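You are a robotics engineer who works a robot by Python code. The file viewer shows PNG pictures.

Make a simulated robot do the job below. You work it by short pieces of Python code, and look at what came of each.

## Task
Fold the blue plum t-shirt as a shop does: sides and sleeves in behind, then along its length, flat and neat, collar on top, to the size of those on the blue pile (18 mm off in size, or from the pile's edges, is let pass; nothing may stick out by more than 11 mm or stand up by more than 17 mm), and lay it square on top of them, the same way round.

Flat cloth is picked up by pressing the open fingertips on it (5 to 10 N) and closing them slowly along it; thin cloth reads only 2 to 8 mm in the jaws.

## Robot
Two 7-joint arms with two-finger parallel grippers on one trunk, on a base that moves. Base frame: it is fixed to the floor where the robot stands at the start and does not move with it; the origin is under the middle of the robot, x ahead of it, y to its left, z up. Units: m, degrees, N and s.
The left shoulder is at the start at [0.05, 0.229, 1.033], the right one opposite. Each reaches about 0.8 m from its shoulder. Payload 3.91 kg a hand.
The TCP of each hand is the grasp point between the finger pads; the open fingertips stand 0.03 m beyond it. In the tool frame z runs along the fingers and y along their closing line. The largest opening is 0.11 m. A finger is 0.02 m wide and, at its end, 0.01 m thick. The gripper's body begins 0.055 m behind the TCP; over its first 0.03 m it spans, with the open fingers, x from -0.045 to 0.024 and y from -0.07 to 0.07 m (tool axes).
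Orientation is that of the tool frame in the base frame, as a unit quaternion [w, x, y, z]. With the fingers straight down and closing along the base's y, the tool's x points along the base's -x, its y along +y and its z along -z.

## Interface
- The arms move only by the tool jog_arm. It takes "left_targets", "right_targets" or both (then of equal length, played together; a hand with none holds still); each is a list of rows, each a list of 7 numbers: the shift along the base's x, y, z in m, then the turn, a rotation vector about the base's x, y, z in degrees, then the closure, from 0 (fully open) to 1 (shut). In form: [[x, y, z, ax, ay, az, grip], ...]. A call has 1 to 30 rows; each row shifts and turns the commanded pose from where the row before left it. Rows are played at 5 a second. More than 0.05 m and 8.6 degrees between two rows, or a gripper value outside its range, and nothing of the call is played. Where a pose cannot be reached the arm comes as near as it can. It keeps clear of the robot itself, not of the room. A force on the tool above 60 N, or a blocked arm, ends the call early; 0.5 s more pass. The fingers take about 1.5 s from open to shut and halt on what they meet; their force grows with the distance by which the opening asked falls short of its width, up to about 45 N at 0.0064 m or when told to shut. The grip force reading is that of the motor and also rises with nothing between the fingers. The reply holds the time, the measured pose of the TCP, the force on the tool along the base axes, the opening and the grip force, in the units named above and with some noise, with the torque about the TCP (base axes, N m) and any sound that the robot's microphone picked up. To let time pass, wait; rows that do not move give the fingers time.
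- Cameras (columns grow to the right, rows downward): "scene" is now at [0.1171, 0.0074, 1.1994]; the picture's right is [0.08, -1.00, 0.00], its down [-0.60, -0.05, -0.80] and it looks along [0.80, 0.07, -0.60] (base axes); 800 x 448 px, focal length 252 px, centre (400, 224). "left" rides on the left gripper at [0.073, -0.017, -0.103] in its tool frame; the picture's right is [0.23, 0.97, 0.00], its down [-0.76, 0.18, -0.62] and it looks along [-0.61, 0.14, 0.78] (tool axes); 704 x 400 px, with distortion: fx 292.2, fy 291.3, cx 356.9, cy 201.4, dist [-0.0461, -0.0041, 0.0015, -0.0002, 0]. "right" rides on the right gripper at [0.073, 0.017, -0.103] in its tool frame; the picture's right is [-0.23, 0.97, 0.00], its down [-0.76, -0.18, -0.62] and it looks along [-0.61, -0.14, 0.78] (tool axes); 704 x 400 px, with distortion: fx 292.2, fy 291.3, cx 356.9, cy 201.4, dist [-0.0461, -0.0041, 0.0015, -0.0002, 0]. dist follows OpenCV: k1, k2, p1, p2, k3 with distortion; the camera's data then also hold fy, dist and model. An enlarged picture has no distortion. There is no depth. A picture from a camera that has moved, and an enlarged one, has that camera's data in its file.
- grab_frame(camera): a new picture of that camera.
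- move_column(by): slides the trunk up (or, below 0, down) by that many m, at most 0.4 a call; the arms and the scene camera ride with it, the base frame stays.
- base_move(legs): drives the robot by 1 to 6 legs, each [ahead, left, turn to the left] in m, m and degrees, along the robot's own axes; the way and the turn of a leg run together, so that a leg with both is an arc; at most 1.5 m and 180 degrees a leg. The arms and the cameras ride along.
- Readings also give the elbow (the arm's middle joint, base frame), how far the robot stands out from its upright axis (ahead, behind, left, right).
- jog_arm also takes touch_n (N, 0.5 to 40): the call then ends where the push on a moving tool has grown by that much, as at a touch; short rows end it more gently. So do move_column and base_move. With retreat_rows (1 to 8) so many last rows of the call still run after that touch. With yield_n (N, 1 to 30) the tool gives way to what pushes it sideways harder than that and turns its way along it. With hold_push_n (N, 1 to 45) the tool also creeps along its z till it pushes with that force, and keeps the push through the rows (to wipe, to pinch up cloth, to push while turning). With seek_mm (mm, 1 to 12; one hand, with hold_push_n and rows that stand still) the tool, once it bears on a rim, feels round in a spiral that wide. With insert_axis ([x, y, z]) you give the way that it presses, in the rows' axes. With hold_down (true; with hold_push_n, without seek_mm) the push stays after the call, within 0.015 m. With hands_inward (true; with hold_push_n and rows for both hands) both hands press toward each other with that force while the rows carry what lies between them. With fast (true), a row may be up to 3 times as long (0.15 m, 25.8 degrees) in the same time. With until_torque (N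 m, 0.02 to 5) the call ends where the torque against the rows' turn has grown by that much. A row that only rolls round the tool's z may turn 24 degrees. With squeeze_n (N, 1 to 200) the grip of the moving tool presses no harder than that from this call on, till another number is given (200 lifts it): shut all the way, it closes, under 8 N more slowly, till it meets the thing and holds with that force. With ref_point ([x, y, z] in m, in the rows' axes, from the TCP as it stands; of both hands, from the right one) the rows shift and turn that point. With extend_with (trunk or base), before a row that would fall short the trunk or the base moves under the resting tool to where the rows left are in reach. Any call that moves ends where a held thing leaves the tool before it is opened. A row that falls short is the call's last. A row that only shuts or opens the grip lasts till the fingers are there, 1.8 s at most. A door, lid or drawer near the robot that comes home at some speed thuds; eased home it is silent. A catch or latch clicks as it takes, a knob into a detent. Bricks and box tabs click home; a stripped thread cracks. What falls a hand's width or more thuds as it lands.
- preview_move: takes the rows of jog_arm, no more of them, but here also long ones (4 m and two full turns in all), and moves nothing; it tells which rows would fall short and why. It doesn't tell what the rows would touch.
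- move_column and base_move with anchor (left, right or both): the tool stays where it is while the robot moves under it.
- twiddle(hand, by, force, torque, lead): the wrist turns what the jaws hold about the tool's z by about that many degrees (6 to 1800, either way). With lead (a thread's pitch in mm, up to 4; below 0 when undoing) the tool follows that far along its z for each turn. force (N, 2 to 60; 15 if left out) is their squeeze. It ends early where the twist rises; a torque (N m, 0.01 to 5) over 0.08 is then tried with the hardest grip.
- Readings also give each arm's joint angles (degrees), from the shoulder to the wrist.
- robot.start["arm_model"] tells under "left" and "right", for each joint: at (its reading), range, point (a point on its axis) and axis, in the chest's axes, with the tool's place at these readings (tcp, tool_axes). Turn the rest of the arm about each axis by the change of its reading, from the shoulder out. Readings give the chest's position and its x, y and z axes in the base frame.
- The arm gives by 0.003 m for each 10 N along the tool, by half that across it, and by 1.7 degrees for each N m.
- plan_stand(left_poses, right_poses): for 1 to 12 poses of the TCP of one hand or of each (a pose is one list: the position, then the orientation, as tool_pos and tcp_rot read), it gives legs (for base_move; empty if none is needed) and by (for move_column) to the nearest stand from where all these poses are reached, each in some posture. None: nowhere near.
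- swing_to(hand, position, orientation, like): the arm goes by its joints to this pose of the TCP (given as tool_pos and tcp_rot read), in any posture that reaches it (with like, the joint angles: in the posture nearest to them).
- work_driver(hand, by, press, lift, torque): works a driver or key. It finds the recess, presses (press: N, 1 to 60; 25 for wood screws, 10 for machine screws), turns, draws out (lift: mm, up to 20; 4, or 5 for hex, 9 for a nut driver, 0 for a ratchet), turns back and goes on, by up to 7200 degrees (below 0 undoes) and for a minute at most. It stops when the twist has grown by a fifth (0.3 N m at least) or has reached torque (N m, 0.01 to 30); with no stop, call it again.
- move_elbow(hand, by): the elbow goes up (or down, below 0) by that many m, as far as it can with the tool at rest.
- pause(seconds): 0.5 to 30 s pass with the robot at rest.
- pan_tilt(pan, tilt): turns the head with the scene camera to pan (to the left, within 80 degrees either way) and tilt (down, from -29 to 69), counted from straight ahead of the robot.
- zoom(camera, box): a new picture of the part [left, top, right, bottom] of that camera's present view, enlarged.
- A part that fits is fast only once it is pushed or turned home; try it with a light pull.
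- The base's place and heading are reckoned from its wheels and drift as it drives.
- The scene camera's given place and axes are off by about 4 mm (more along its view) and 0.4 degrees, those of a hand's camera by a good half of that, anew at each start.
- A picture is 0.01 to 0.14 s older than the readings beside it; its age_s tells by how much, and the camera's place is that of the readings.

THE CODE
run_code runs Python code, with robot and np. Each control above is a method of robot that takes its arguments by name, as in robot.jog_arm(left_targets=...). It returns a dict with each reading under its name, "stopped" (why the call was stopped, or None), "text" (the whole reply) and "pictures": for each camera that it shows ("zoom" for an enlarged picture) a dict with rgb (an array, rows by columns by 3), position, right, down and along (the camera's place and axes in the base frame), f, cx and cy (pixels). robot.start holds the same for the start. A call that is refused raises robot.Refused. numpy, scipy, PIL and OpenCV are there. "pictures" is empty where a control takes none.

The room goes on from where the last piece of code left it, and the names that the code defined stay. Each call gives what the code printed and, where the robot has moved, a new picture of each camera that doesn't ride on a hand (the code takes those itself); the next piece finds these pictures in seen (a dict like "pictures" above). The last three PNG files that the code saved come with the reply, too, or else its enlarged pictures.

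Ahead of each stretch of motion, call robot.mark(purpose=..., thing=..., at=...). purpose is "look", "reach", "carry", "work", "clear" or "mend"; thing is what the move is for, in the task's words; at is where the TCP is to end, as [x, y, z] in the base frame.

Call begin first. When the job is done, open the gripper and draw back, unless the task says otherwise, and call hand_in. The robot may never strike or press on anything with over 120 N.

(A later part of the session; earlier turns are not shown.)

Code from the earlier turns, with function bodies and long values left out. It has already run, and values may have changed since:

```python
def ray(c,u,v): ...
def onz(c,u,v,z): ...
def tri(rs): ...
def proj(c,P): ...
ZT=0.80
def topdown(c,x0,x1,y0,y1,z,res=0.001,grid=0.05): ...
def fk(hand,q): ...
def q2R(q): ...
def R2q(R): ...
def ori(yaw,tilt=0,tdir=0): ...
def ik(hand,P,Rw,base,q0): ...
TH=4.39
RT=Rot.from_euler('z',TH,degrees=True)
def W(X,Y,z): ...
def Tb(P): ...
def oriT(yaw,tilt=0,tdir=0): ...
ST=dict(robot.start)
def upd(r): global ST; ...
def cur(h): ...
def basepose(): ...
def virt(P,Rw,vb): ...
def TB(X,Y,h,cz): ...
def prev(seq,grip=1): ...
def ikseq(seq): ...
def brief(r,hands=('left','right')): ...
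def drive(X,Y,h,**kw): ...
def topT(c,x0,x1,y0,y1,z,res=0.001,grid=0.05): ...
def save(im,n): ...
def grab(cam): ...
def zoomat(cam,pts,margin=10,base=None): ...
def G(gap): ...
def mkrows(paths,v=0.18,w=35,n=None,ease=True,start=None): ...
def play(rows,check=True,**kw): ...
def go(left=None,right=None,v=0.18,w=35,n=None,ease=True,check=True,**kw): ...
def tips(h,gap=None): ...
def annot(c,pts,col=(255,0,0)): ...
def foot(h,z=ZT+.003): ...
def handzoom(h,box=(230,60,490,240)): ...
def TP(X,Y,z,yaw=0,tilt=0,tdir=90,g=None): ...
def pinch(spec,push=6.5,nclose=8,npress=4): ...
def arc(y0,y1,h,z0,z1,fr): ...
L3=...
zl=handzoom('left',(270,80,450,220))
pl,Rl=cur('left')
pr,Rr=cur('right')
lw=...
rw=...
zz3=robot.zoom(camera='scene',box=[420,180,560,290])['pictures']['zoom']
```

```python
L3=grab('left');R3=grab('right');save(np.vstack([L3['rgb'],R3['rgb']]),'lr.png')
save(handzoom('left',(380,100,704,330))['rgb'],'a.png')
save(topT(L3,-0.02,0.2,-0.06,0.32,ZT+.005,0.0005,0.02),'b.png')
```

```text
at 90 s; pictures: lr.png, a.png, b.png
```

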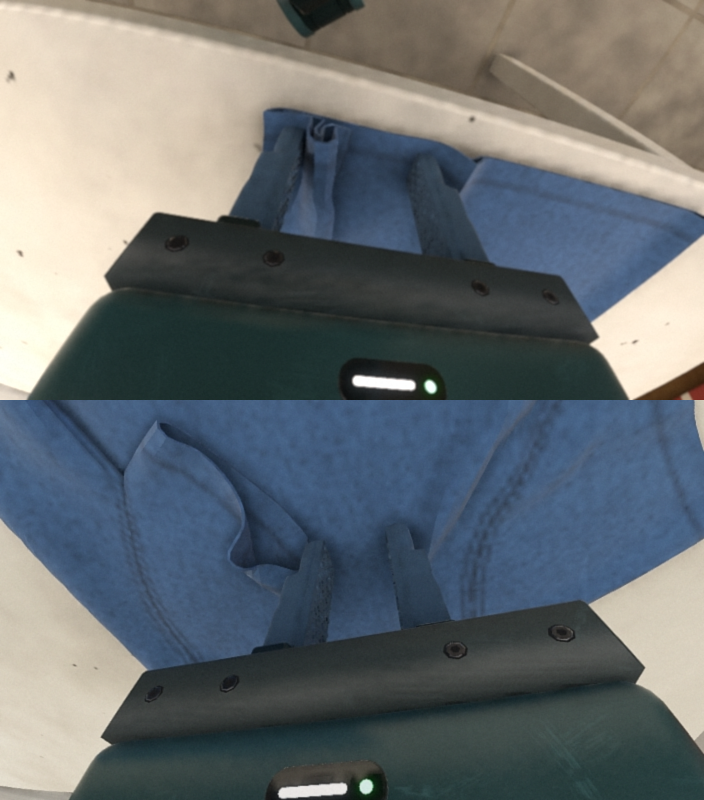

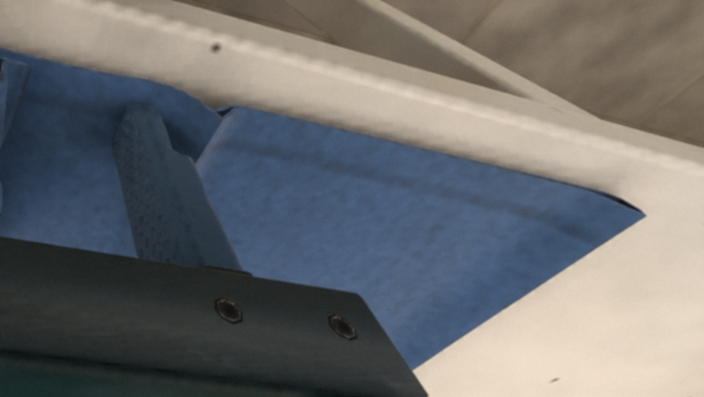

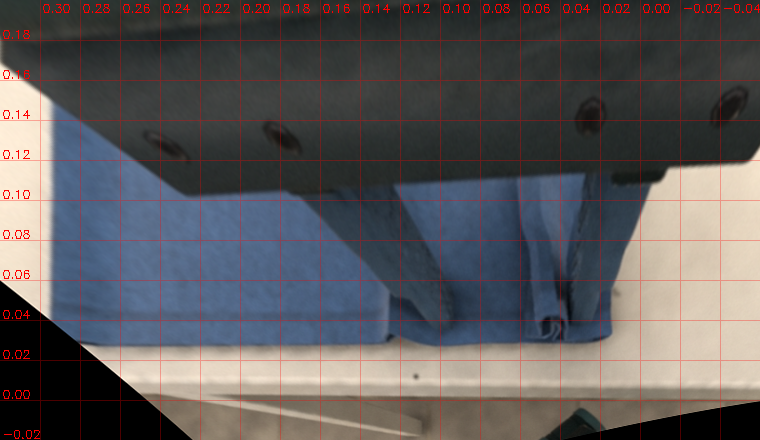

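```python
zl=handzoom('left',(250,70,470,200))
for n,p_,z in (('main',(205,145),.808),('free',(280,175),.808),('foot',(330,187),.807),('apex',(235,220),.83)): print(n,Tb(onz(zl,*p_,z)))
robot.mark(purpose='mend',thing='blue plum t-shirt: spread the ridge at the hem corner',at=[float(v) for v in W(.046,.068,.836)])
r=go(left=[TP(.046,.0647,.816,0,0,0,G(0.058)),TP(.046,.042,.816,0,0,0,G(0.007))],v=0.025,ease=False)
r=go(left=[TP(.046,.042,.805,0,0,0)],v=0.02,ease=False,touch_n=3)
save(handzoom('left',(270,80,450,200))['rgb'],'a.png')
```

```text
main [0.0288 0.0379 0.808 ]
free [0.0308 0.0504 0.808 ]
foot [0.0312 0.0587 0.807 ]
apex [0.0289 0.046  0.83  ]
t 91.6 stopped: None
  left T [0.0465 0.0419 0.8462] F [-0.7, 0.2, 0.3] gap 0.0072 gf 1.1 q [70.1, -16.6, -114.3, 95.4, -111.2, 74.8, -103.9]
  right T [0.3623 0.1967 0.8431] F [0.2, -0.1, 0.2] gap 0.0295 gf 0.1 q [50.8, 30.7, -58.1, 69.0, -123.5, 86.5, -107.3]
t 92.9 stopped: stopped in row 3 (left hand): the force on the tool changed by as much as was asked; the commanded pose now lies on the row's line, as far along as the tool got
  left T [0.046  0.0415 0.8392] F [0.2, 0.1, 1.5] gap 0.0073 gf 2.0 q [69.5, -16.4, -115.2, 95.1, -112.1, 73.6, -103.8]
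  right T [0.3621 0.1968 0.8431] F [0.2, -0.1, 0.3] gap 0.0295 gf 0.0 q [50.8, 30.7, -58.1, 69.0, -123.5, 86.5, -107.3]
at 93 s; pictures: scene, a.png
```

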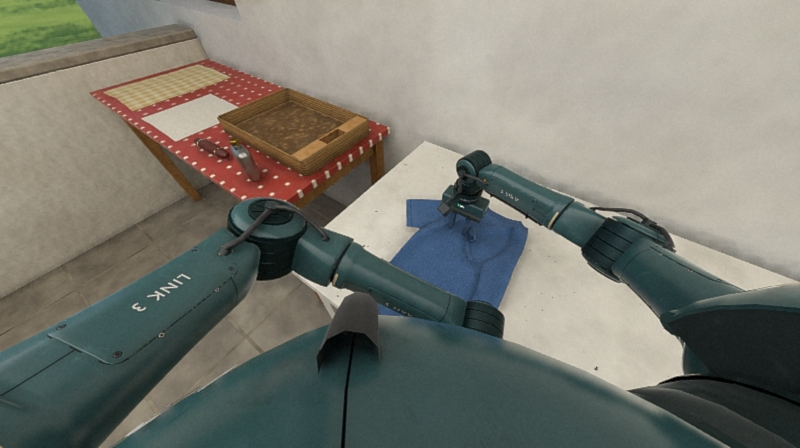

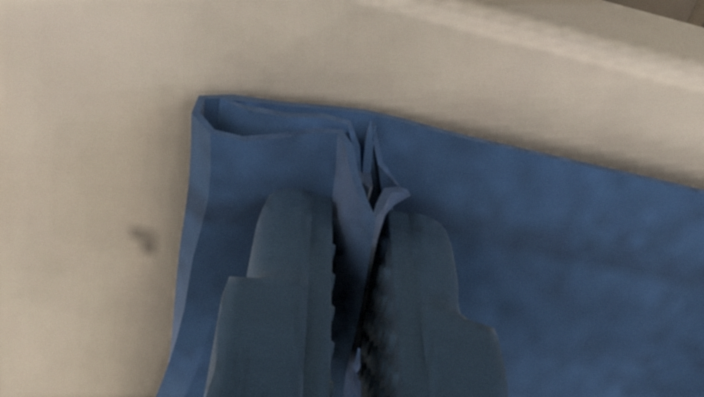

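```python
for p_,z in (((232,160),.825),((245,120),.822),((215,65),.818),((158,22),.815),((275,170),.82),((300,130),.808)): print(p_,Tb(onz(R3,*p_,z)))
robot.mark(purpose='mend',thing='blue plum t-shirt: skim the cuff lip flat',at=[float(v) for v in W(.335,.185,.842)])
gg=G(0.025)
r=go(left=[TP(.046,.0425,.813,0,0,0,G(0.022)),TP(.046,.045,.86,0,0,0,G(0.03)),TP(.046,.12,.90,0,0,0,G(0.036))],
     right=[TP(.362,.197,.845,-5,0,0,gg),TP(.38,.14,.85,-35,0,0,gg),TP(.385,.105,.828,-58,0,0,gg)],v=0.08,w=35)
R3=grab('right');save(annot(R3,tips('right')+foot('right',0.811)),'lr.png')
zz3=robot.zoom(camera='scene',box=[380,180,560,330])['pictures']['zoom'];save(zz3['rgb'],'b.png')
```

```text
(232, 160) [0.3447 0.1387 0.825 ]
(245, 120) [0.3284 0.1524 0.822 ]
(215, 65) [0.3043 0.1488 0.818 ]
(158, 22) [0.2837 0.1328 0.815 ]
(275, 170) [0.3573 0.1545 0.82  ]
(300, 130) [0.3442 0.1706 0.808 ]
t 96.3 stopped: None
  left T [0.0461 0.1209 0.9296] F [-0.4, -0.1, 0.3] gap 0.036 gf 0.0 q [81.7, -2.2, -105.0, 109.8, -102.9, 79.3, -108.8]
  right T [0.3853 0.1046 0.8582] F [0.4, -0.2, 0.3] gap 0.0255 gf 0.2 q [40.0, 44.1, -45.9, 82.9, -123.5, 89.6, -54.0]
at 96 s; pictures: scene, lr.png, b.png
```

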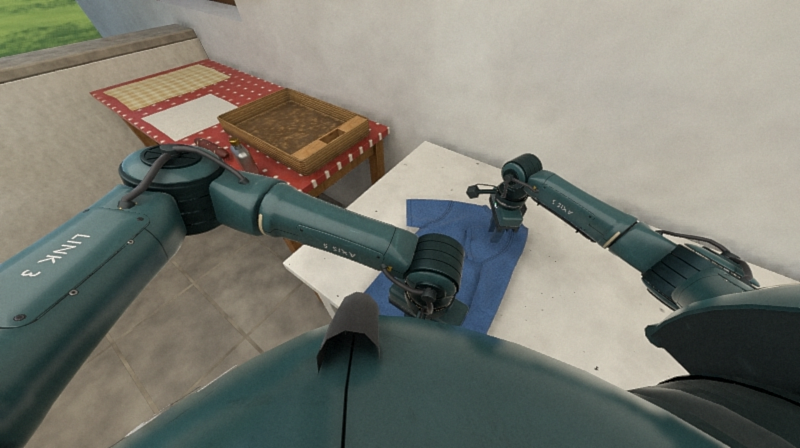

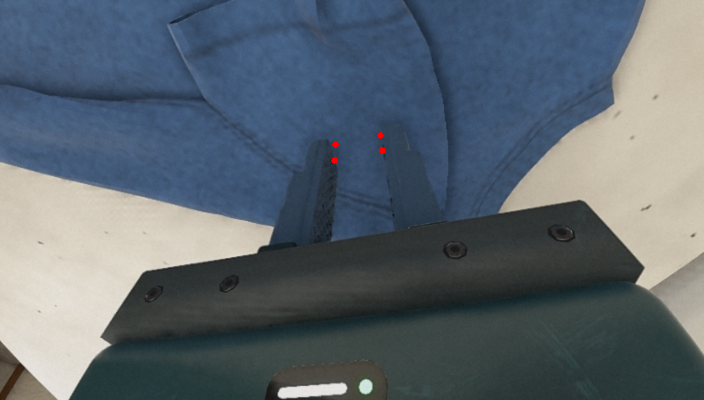

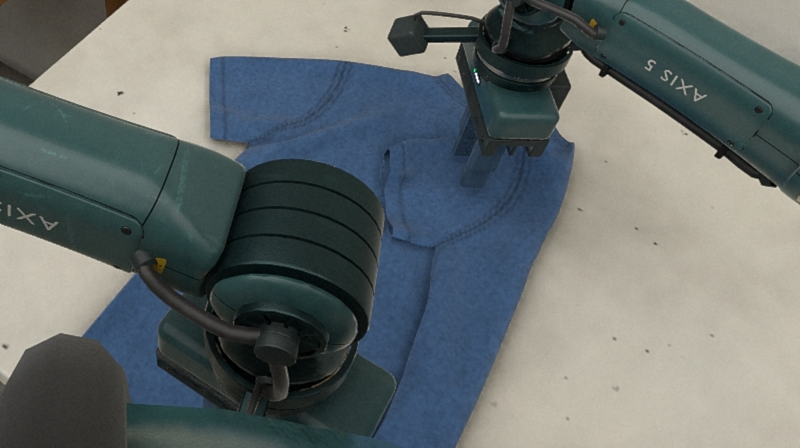

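```python
zz3=robot.zoom(camera='scene',box=[450,195,530,255])['pictures']['zoom'];save(zz3['rgb'],'b.png')
L3=grab('left');save(L3['rgb'],'lr.png')
save(handzoom('left',(150,40,420,220))['rgb'],'a.png')
```

```text
at 96 s; pictures: b.png, lr.png, a.png
```

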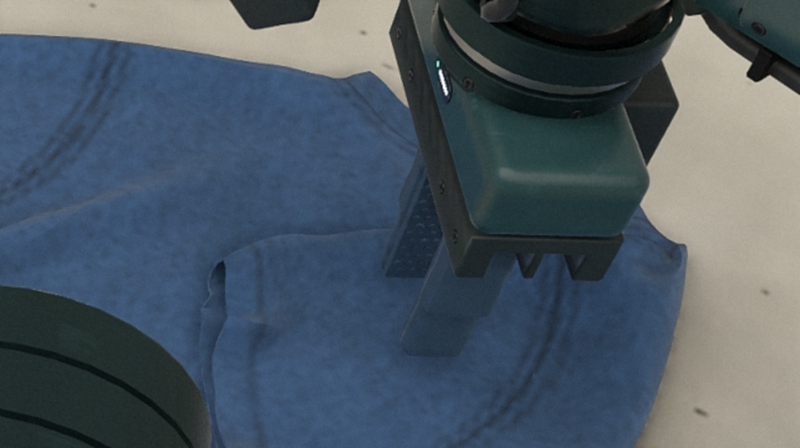

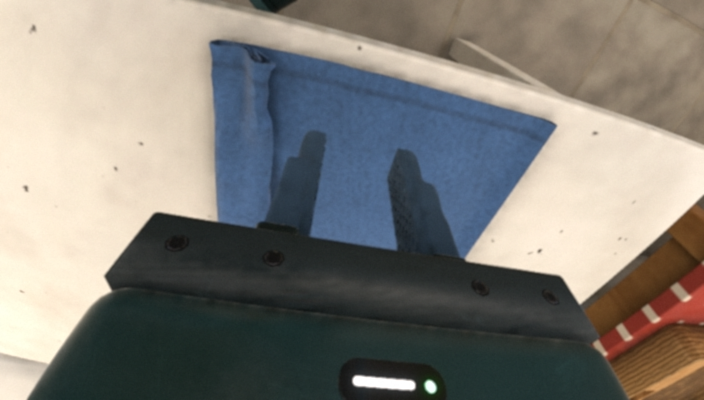

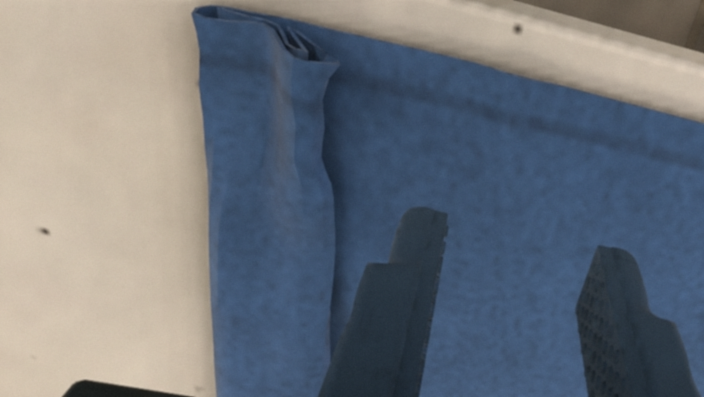

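```python
robot.mark(purpose='reach',thing='blue plum t-shirt: other hem corner and cuff',at=[float(v) for v in W(.383,.355,.835)])
gl=G(0.036);gr=G(0.038)
r=go(left=[TP(.046,.169,.955,0,0,0,gl)],right=[TP(.385,.15,.90,-35,0,0,gr),TP(.383,.255,.955,0,0,0,gr)],v=0.15,w=40) if False else go(left=[TP(.046,.145,.93,0,0,0,gl),TP(.046,.169,.955,0,0,0,gl)],right=[TP(.385,.16,.905,-32,0,0,gr),TP(.383,.255,.955,0,0,0,gr)],v=0.15,w=40)
b=basepose();bt=Tb([b[0],b[1],0])
r=drive(bt[0]-0.003,bt[1]+0.10,b[2]-TH)
r=upd(robot.move_column(by=-0.12));brief(r)
L3=grab('left');R3=grab('right');save(np.vstack([annot(L3,tips('left')+foot('left',.805)),annot(R3,tips('right')+foot('right',.805))]),'lr.png')
```

```text
t 98.8 stopped: None
  left T [0.0461 0.1692 0.9856] F [-0.4, -0.1, 0.0] gap 0.036 gf 0.0 q [88.1, 6.7, -98.8, 114.7, -95.5, 82.7, -114.6]
  right T [0.3836 0.2556 0.9849] F [0.4, 0.0, 0.1] gap 0.0385 gf 0.0 q [68.4, 24.1, -57.6, 62.0, -118.8, 99.9, -107.3]
base T [-0.1912  0.1051] 43.01 chest z 1.2297 stopped None
t 102.5 stopped: None
  left T [0.0425 0.269  0.8661] F [0.0, 0.1, 0.1] gap 0.036 gf 0.1 q [88.0, 6.9, -98.8, 114.9, -95.8, 82.5, -114.5]
  right T [0.3795 0.3551 0.866 ] F [0.2, -0.1, -0.1] gap 0.0385 gf 0.1 q [68.3, 24.1, -57.4, 62.3, -118.9, 100.0, -107.1]
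at 103 s; pictures: scene, lr.png
```

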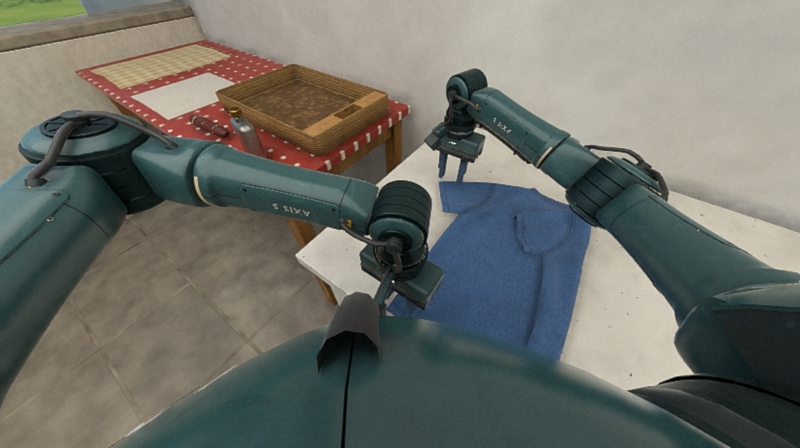

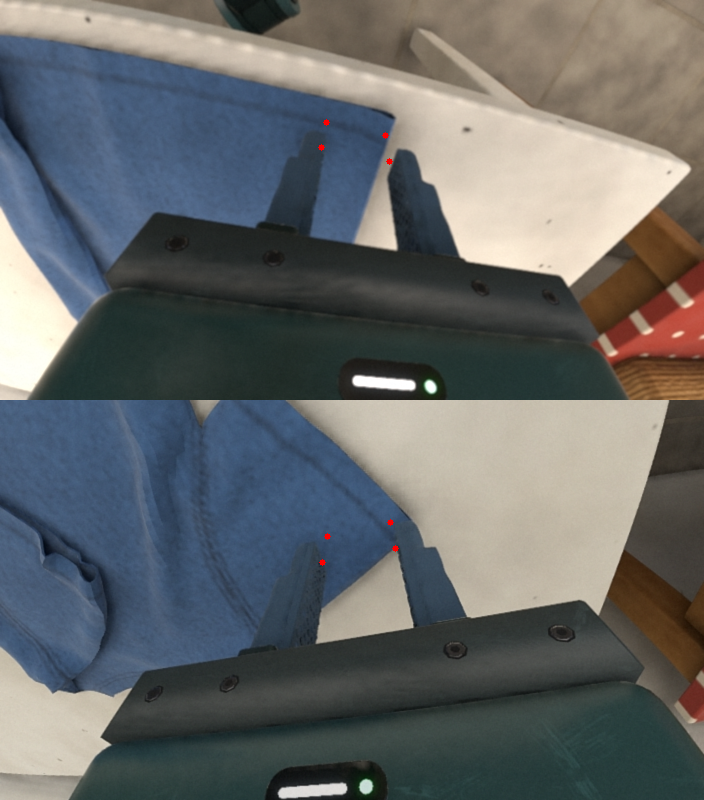

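```python
zz3=robot.zoom(camera='scene',box=[380,170,610,370])['pictures']['zoom'];save(zz3['rgb'],'b.png')
save(topT(zz3,0.0,0.56,-0.06,0.44,ZT+.005,0.0007,0.02),'top.png')
print('hem corner',Tb(onz(L3,395,117,.804)),'cuff tip',Tb(onz(R3,410,118,.805)))
save(np.hstack([topT(L3,-0.02,0.4,-0.02,0.32,ZT+.005,0.0007,0.02),topT(R3,0.14,0.56,0.08,0.42,ZT+.005,0.0007,0.02)]),'a.png')
```

```text
hem corner [0.0307 0.2898 0.804 ] cuff tip [0.3797 0.3863 0.805 ]
at 103 s; pictures: b.png, top.png, a.png
```

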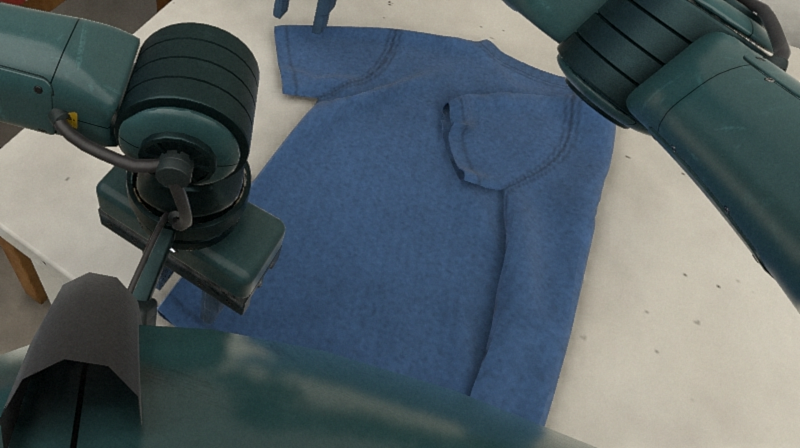

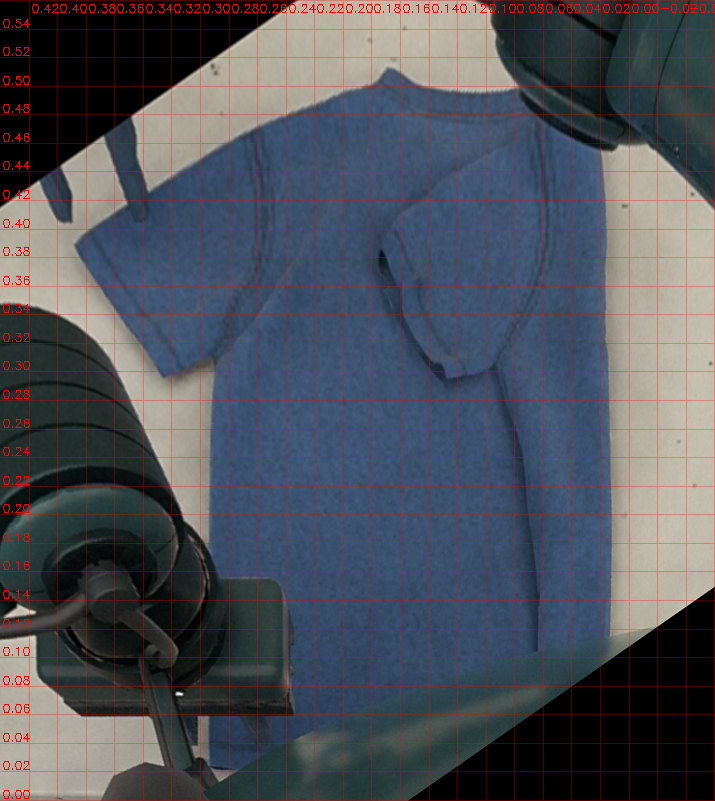

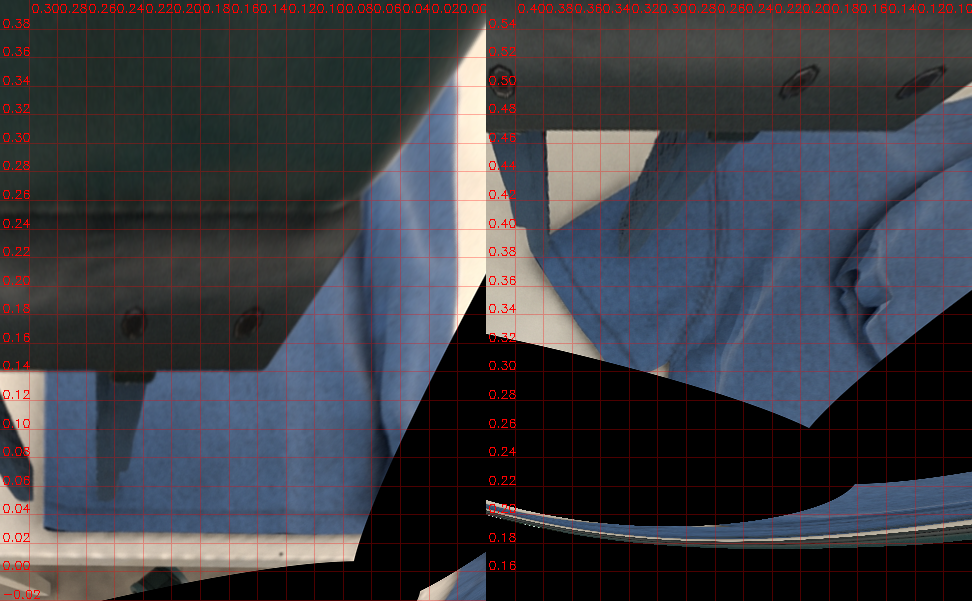

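```python
r=go(left=[TP(.048,.265,.814,0,0,0,gl),TP(.048,.265,.799,0,0,0,gl)],right=[TP(.382,.358,.815,0,0,0,gr),TP(.382,.358,.800,0,0,0,gr)],v=0.03,ease=False,touch_n=2)
robot.mark(purpose='work',thing='blue plum t-shirt: fold the second side and sleeve in',at=[float(v) for v in W(.382,.08,.85)])
r=pinch({'left':[0,-0.0165,0],'right':[0,-0.0135,0]},npress=5)
save(np.vstack([handzoom('left',(250,70,470,200))['rgb'],handzoom('right',(250,40,470,170))['rgb']]),'a.png')
```

```text
t 104.6 stopped: stopped in row 7 (left hand): the force on the tool changed by as much as was asked; the commanded pose now lies on the row's line, as far along as the tool got
  left T [0.0474 0.2647 0.8386] F [-0.2, 0.0, 0.1] gap 0.036 gf 0.0 q [85.3, 5.4, -101.8, 112.5, -99.2, 80.5, -114.8]
  right T [0.382  0.358  0.8385] F [0.2, 0.0, 0.3] gap 0.0355 gf 0.2 q [66.7, 23.2, -58.6, 59.3, -119.7, 96.4, -108.4]
t 107.7 stopped: None
  left T [0.0482 0.2475 0.8349] F [0.0, 1.8, 5.5] gap 0.0034 gf 16.2 q [84.6, 2.2, -102.1, 111.3, -99.8, 80.8, -112.2]
  right T [0.3819 0.3461 0.8362] F [-0.3, 1.4, 5.8] gap 0.0025 gf 15.1 q [65.4, 25.7, -58.3, 62.5, -118.7, 96.3, -108.3]
at 108 s; pictures: scene, a.png
```

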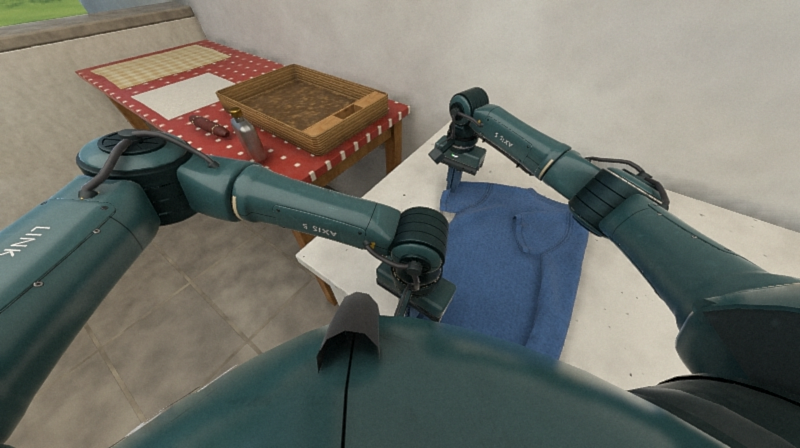

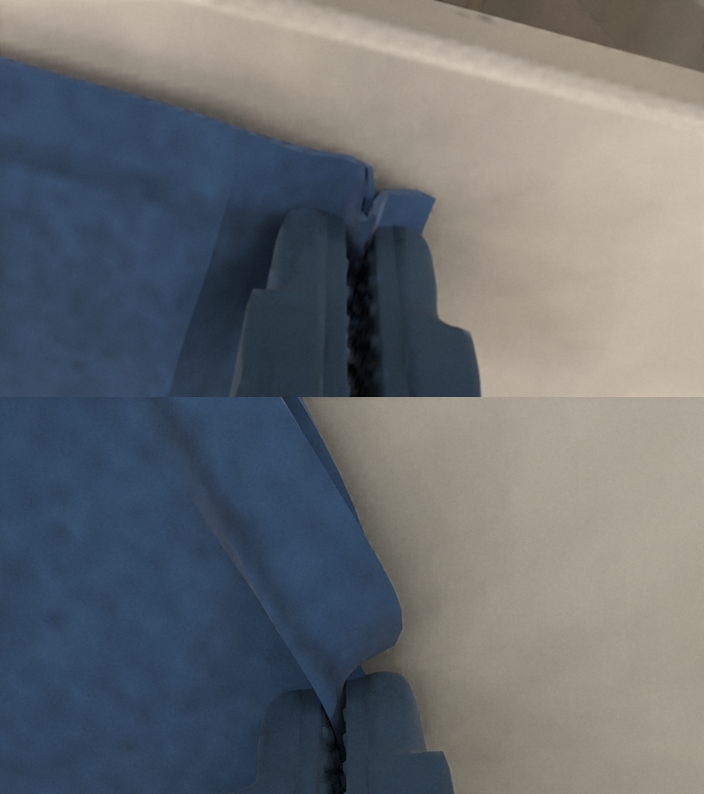

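```python
lw=[];rw=[]
for fr in (0.2,0.4,0.6,0.8,0.96):
    y,z=arc(0.346,0.079,0.088,0.806,0.816,fr);rw.append(TP(.383,y,z,0,0,90,1))
    y,z=arc(0.2475,0.171,0.028,0.805,0.813,fr);lw.append(TP(.048,y,z,0,0,90,1))
r=go(left=lw,right=rw,v=0.10)
if r:
  L3=grab('left');R3=grab('right');save(np.vstack([L3['rgb'],R3['rgb']]),'lr.png')
  zz3=robot.zoom(camera='scene',box=[420,170,620,370])['pictures']['zoom'];save(zz3['rgb'],'a.png')
  save(topT(zz3,0.0,0.56,-0.06,0.34,ZT+.006,0.0007,0.02),'top.png')
```

```text
t 112.3 stopped: None
  left T [0.0481 0.1719 0.8443] F [-0.2, 0.4, 1.0] gap 0.0033 gf 16.6 q [84.0, -10.3, -100.6, 107.2, -98.2, 82.3, -104.6]
  right T [0.3827 0.0778 0.8524] F [0.4, 0.2, 0.2] gap 0.0025 gf 14.2 q [52.2, 76.6, -58.9, 104.6, -99.6, 86.6, -110.6]
at 112 s; pictures: scene, lr.png, a.png, top.png
```

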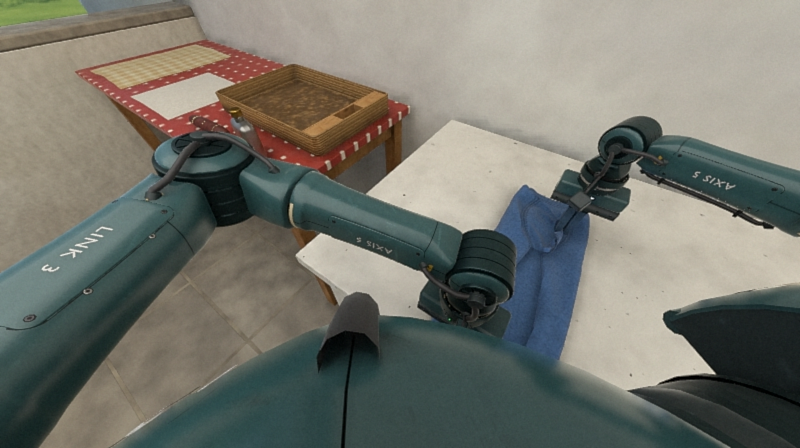

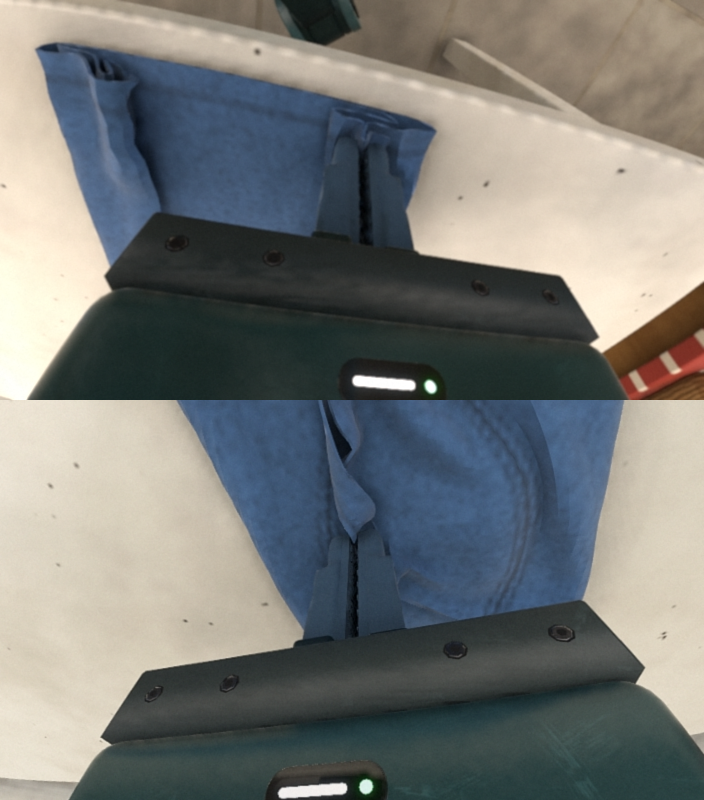

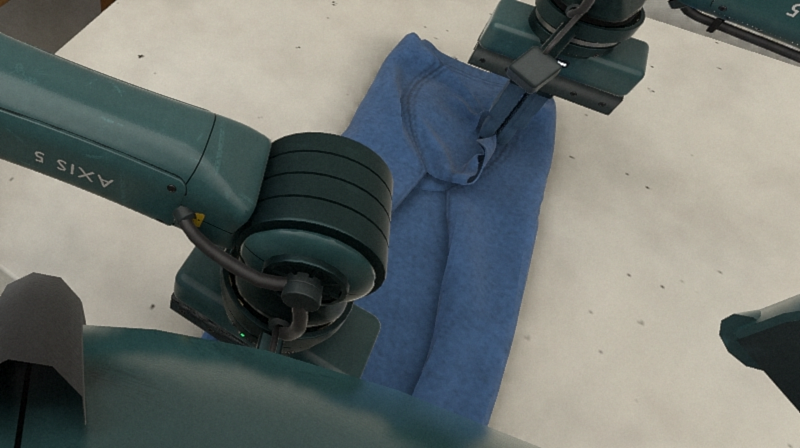

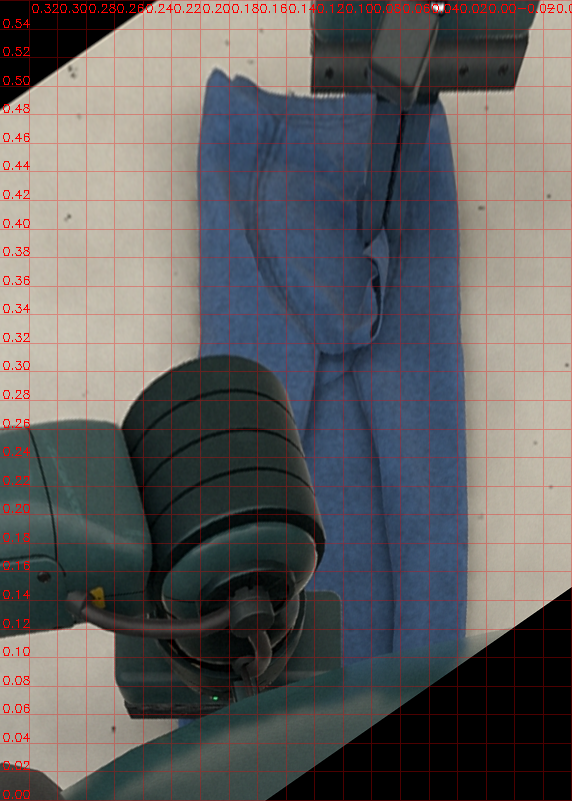

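```python
zl=handzoom('left',(290,80,470,200));save(zl['rgb'],'a.png')
save(np.hstack([topT(L3,-0.02,0.26,-0.02,0.26,ZT+.006,0.0005,0.02),topT(R3,0.24,0.52,-0.02,0.26,ZT+.008,0.0005,0.02)]),'b.png')
zz4=robot.zoom(camera='scene',box=[490,175,600,270])['pictures']['zoom'];save(zz4['rgb'],'c.png')
```

```text
at 112 s; pictures: a.png, b.png, c.png
```

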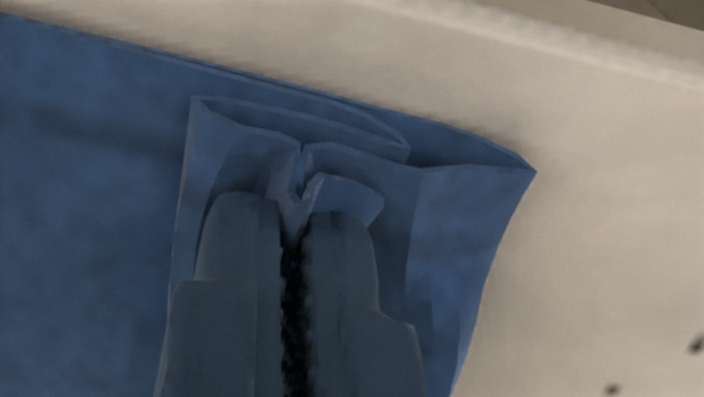

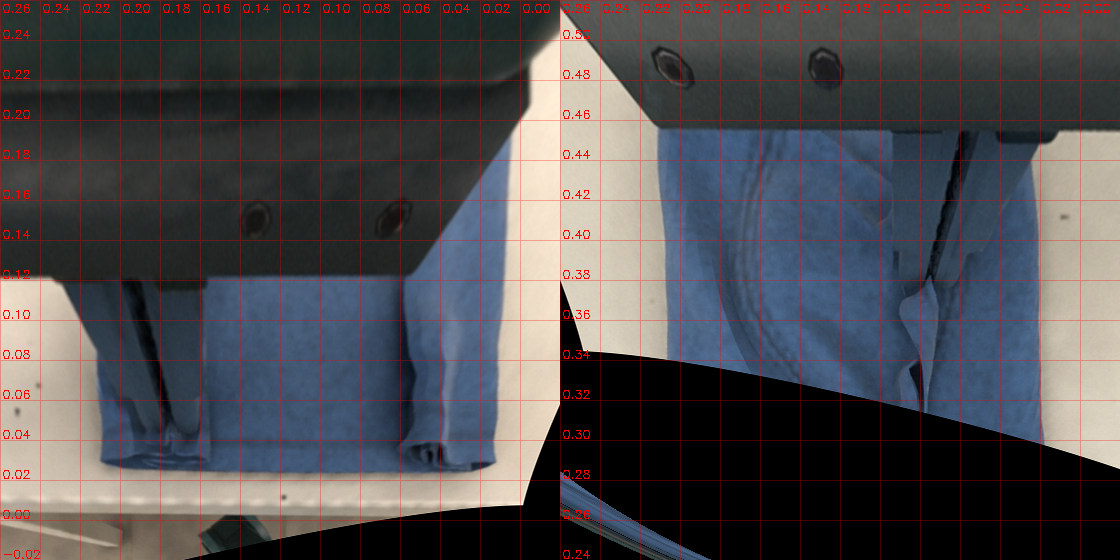

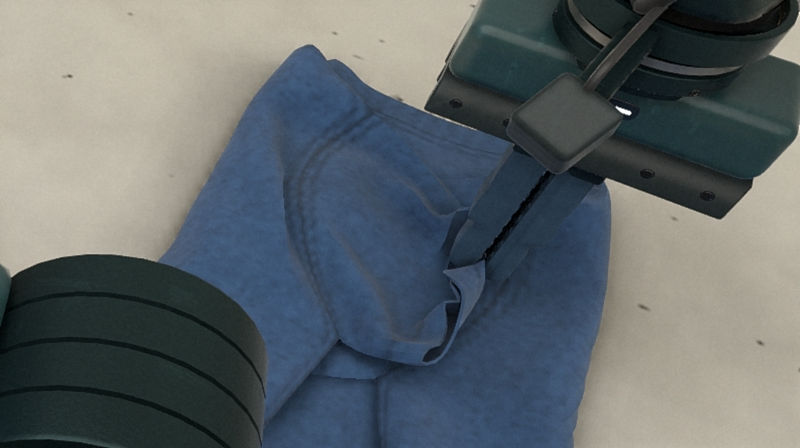

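```python
rw=[TP(.383,.12,.865),TP(.383,.185,.893),TP(.383,.15,.862),TP(.383,.115,.836),TP(.383,.090,.823)]
lw=[TP(.047,.170,.826),TP(.047,.166,.832),TP(.047,.158,.827),TP(.047,.152,.822),TP(.047,.148,.817)]
r=go(left=lw,right=rw,v=0.08)
if r:
  L3=grab('left');R3=grab('right')
  zl=handzoom('left',(290,80,470,200));save(zl['rgb'],'a.png')
  save(np.hstack([topT(L3,-0.02,0.26,-0.02,0.26,ZT+.006,0.0005,0.02),topT(R3,0.24,0.52,-0.02,0.26,ZT+.008,0.0005,0.02)]),'b.png')
  zz3=robot.zoom(camera='scene',box=[420,170,620,370])['pictures']['zoom']
  save(topT(zz3,0.0,0.56,-0.06,0.34,ZT+.008,0.0007,0.02),'top.png')
```

```text
PREVIEW: left hand would fall short: row 12, 13, 14 (row 12: the arm would meet the robot's body; short by 0.003 m and 0.0 degrees; the last pose is in reach with the trunk moved by 0.05 m; with extend_with the robot looks for a place from which the rows are in reach)
at 112 s; pictures: scene
```

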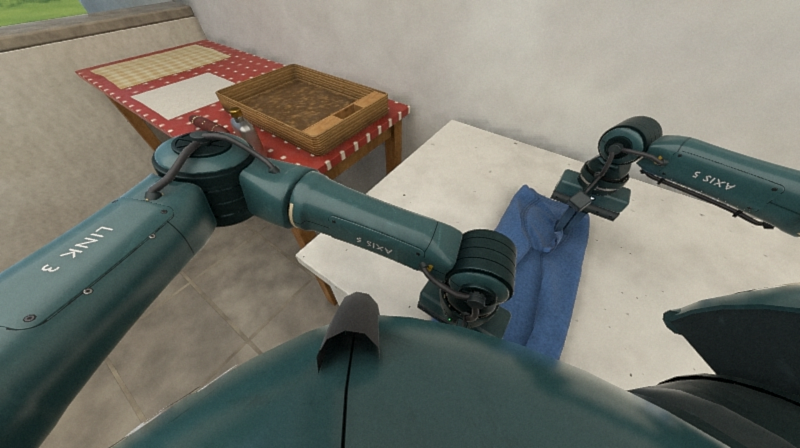

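```python
lw=[TP(.047,.170,.826,0,3,180),TP(.047,.166,.832,0,6,180),TP(.047,.158,.827,0,9,180),TP(.047,.152,.822,0,11,180),TP(.047,.148,.818,0,12,180)]
r=go(left=lw,right=rw,v=0.08)
def look2():
  global L3,R3,zz3
  L3=grab('left');R3=grab('right')
  zl=handzoom('left',(290,80,470,200));save(zl['rgb'],'a.png')
  save(np.hstack([topT(L3,-0.02,0.26,-0.02,0.26,ZT+.006,0.0005,0.02),topT(R3,0.24,0.52,-0.02,0.26,ZT+.008,0.0005,0.02)]),'b.png')
  zz3=robot.zoom(camera='scene',box=[420,170,620,370])['pictures']['zoom']
  save(topT(zz3,0.0,0.56,-0.06,0.34,ZT+.008,0.0007,0.02),'top.png')
if r: look2()
```

```text
t 116.8 stopped: None
  left T [0.0535 0.1474 0.8471] F [-0.2, 0.3, 0.7] gap 0.0033 gf 15.9 q [81.8, -17.4, -98.9, 94.4, -87.1, 88.2, -110.6]
  right T [0.3833 0.0895 0.8531] F [0.6, -0.1, 0.1] gap 0.0025 gf 15.1 q [52.3, 74.2, -57.8, 103.7, -100.6, 88.2, -110.3]
at 117 s; pictures: scene, a.png, b.png, top.png
```

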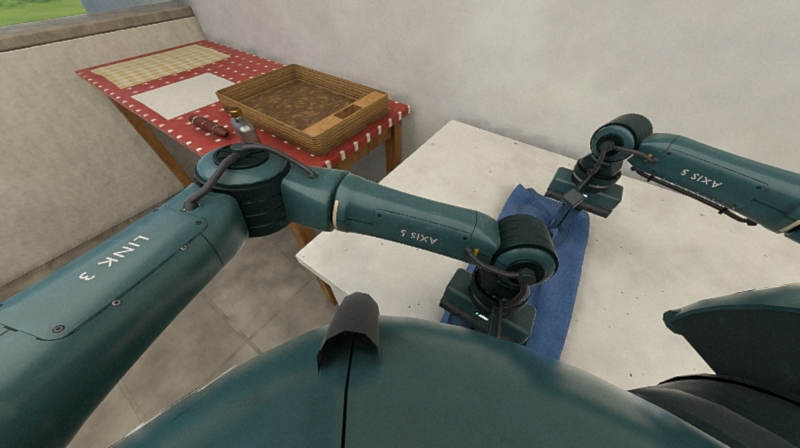

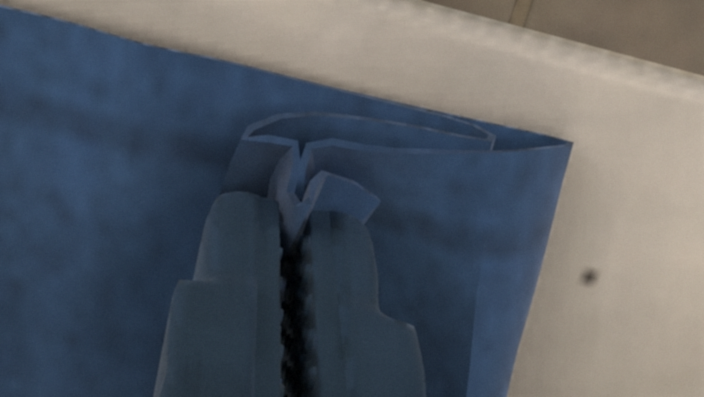

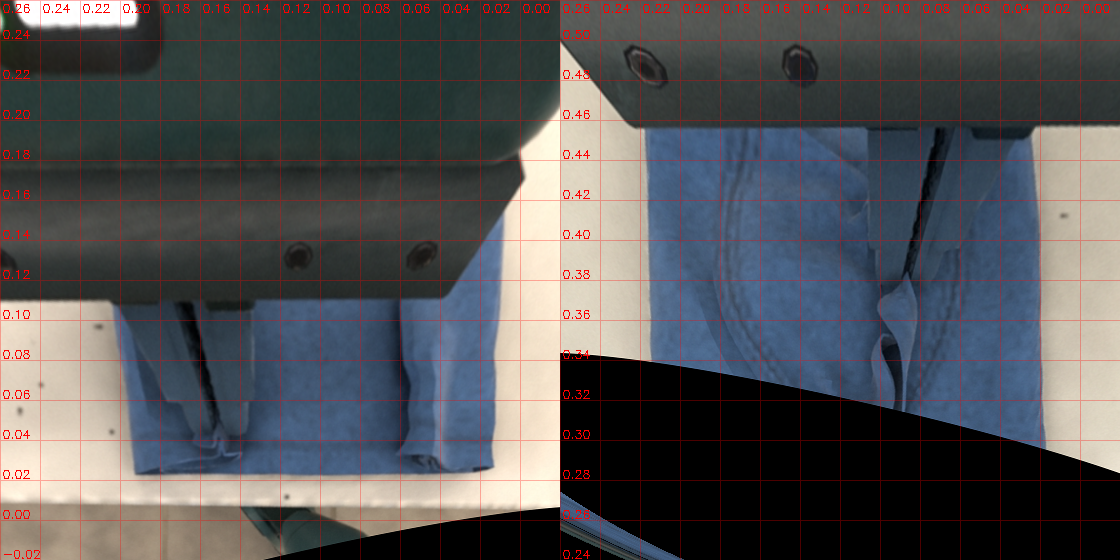

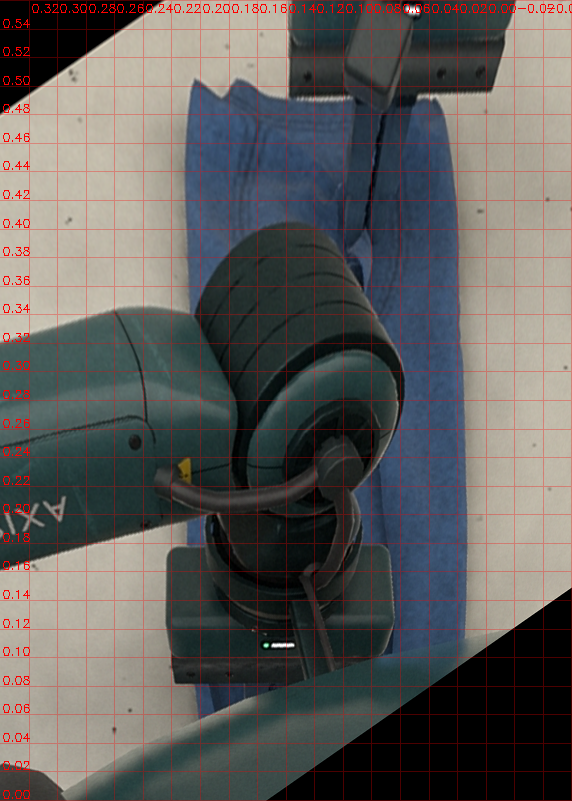

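```python
lw=[TP(.048,.172,.842,0,12,180),TP(.048,.214,.843,0,12,180),TP(.048,.222,.832,0,12,180),TP(.048,.195,.838,0,12,180),TP(.048,.177,.827,0,12,180),TP(.048,.171,.817,0,12,180)]
r=go(left=lw,v=0.06)
if r: look2()
```

```text
t 120.6 stopped: None
  left T [0.0541 0.171  0.8463] F [-0.5, 0.2, 0.9] gap 0.0033 gf 15.6 q [82.3, -13.9, -99.0, 96.0, -87.1, 88.7, -112.5]
  right T [0.3836 0.0895 0.8535] F [0.4, 0.1, 0.0] gap 0.0025 gf 14.7 q [52.3, 74.2, -57.8, 103.7, -100.5, 88.3, -110.3]
at 121 s; pictures: scene, a.png, b.png, top.png
```

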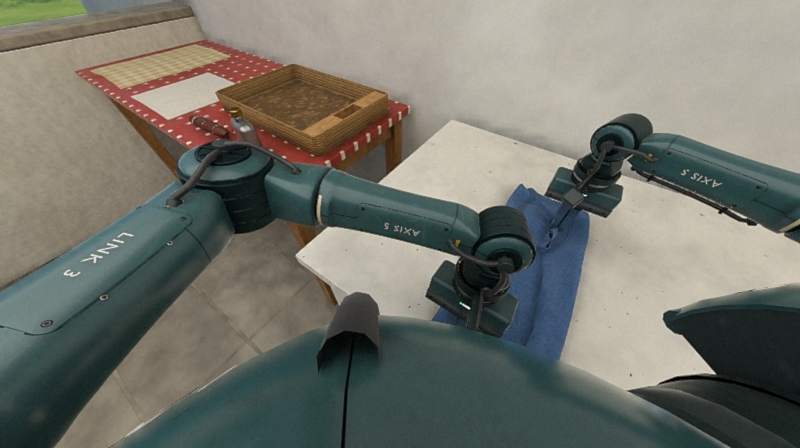

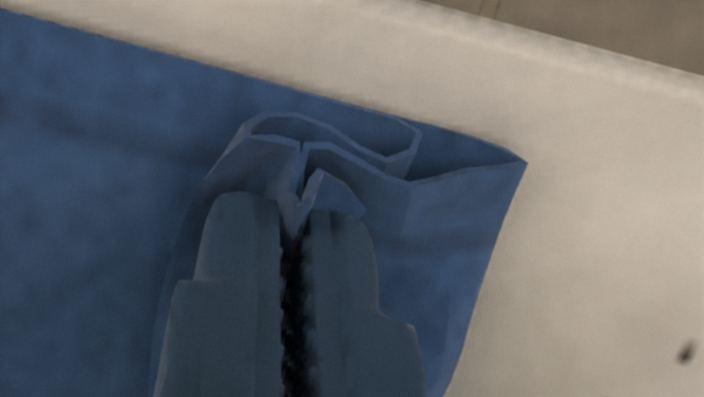

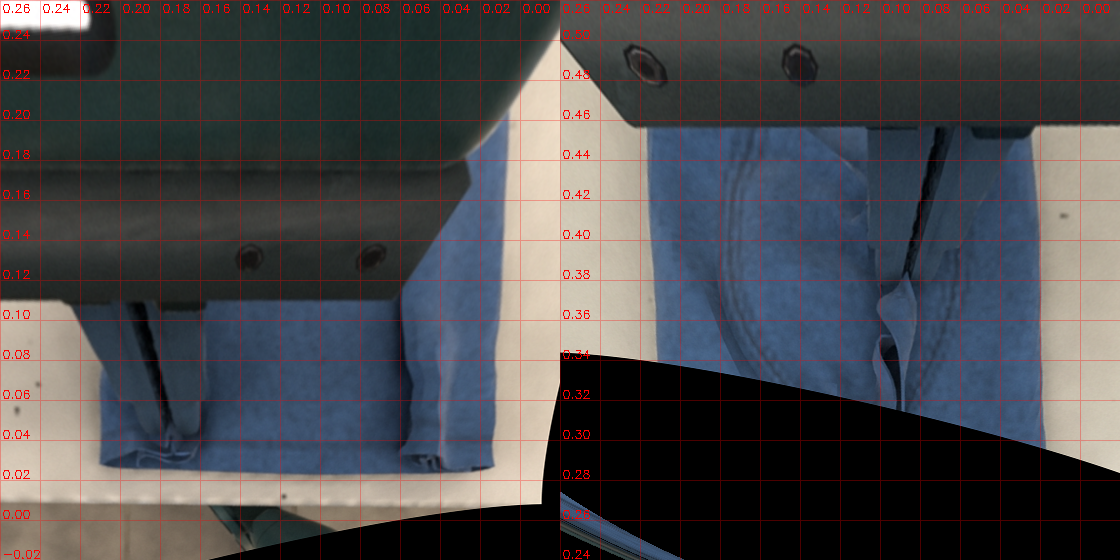

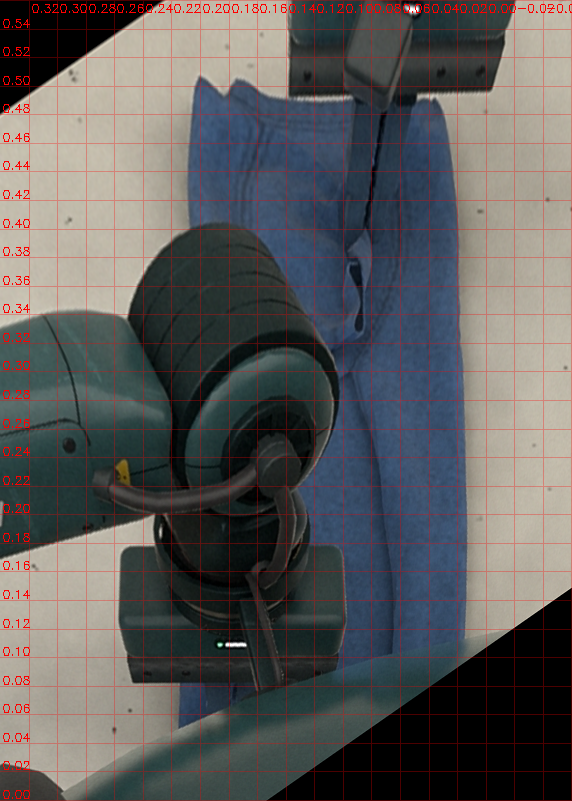

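```python
robot.mark(purpose='clear',thing='blue plum t-shirt: let go and smooth the second side',at=[float(v) for v in W(.368,.025,.85)])
lw=[TP(.048,.167,.817,0,13,180,G(0.012)),TP(.050,.142,.816,0,20,175,G(0.025)),TP(.052,.108,.815,0,24,180,G(0.025))]
rw=[TP(.383,.0855,.8225,0,0,0,G(0.012)),TP(.377,.060,.8215,0,0,0,G(0.025)),TP(.367,.022,.8195,0,0,0,G(0.025))]
rows=mkrows({'left':lw,'right':rw},v=0.035,w=20,ease=False)
print(robot.preview_move(**rows)['text'])
```

```text
left hand would fall short: row 8, 9, 10, 11 (row 8: joint 2 at its end (1 is at the shoulder); short by 0.005 m and 1.0 degrees; no clear posture reaches the last pose from here; it does with the base -0.071 m ahead and -0.071 to the left; it does with the tool turned by [-14.0, -1.0, 6.0] degrees about the base axes; with extend_with the robot looks for a place from which the rows are in reach)
at 121 s; pictures: scene
```

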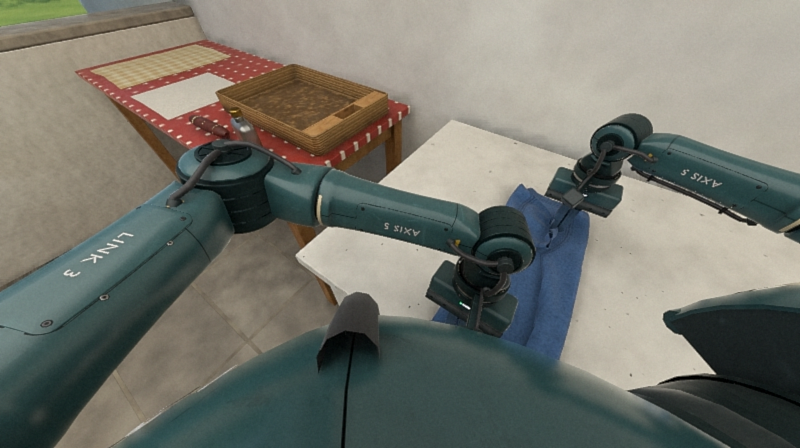

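```python
def low_corner(Rw,gap):
    """how far the lowest fingertip corner lies under the tip centre"""
    return -min(Rw.apply([sx*0.009,sy*(gap/2+0.008),0])[2] for sx in(-1,1) for sy in(-1,1))
def TS(X,Y,z,yaw,tilt,tdir,gap):
    return TP(X,Y,z+low_corner(oriT(yaw,tilt,tdir),gap),yaw,tilt,tdir,G(gap))
lw=[TS(.048,.167,.815,0,12,185,0.012),TS(.050,.142,.8145,0,16,-140,0.025),TS(.052,.108,.8135,0,20,-120,0.025)]
r=go(left=lw,right=rw,v=0.035,w=20,ease=False)
if r: look2()
```

```text
t 123.0 stopped: None
  left T [0.0566 0.1164 0.8488] F [0.0, 0.4, -0.2] gap 0.024 gf 0.0 q [75.4, -12.1, -95.2, 97.5, -88.5, 77.8, -114.2]
  right T [0.3668 0.0224 0.8494] F [0.4, -0.1, 0.3] gap 0.0236 gf 0.0 q [46.4, 88.5, -59.0, 110.9, -95.4, 78.5, -114.4]
at 123 s; pictures: scene, a.png, b.png, top.png
```

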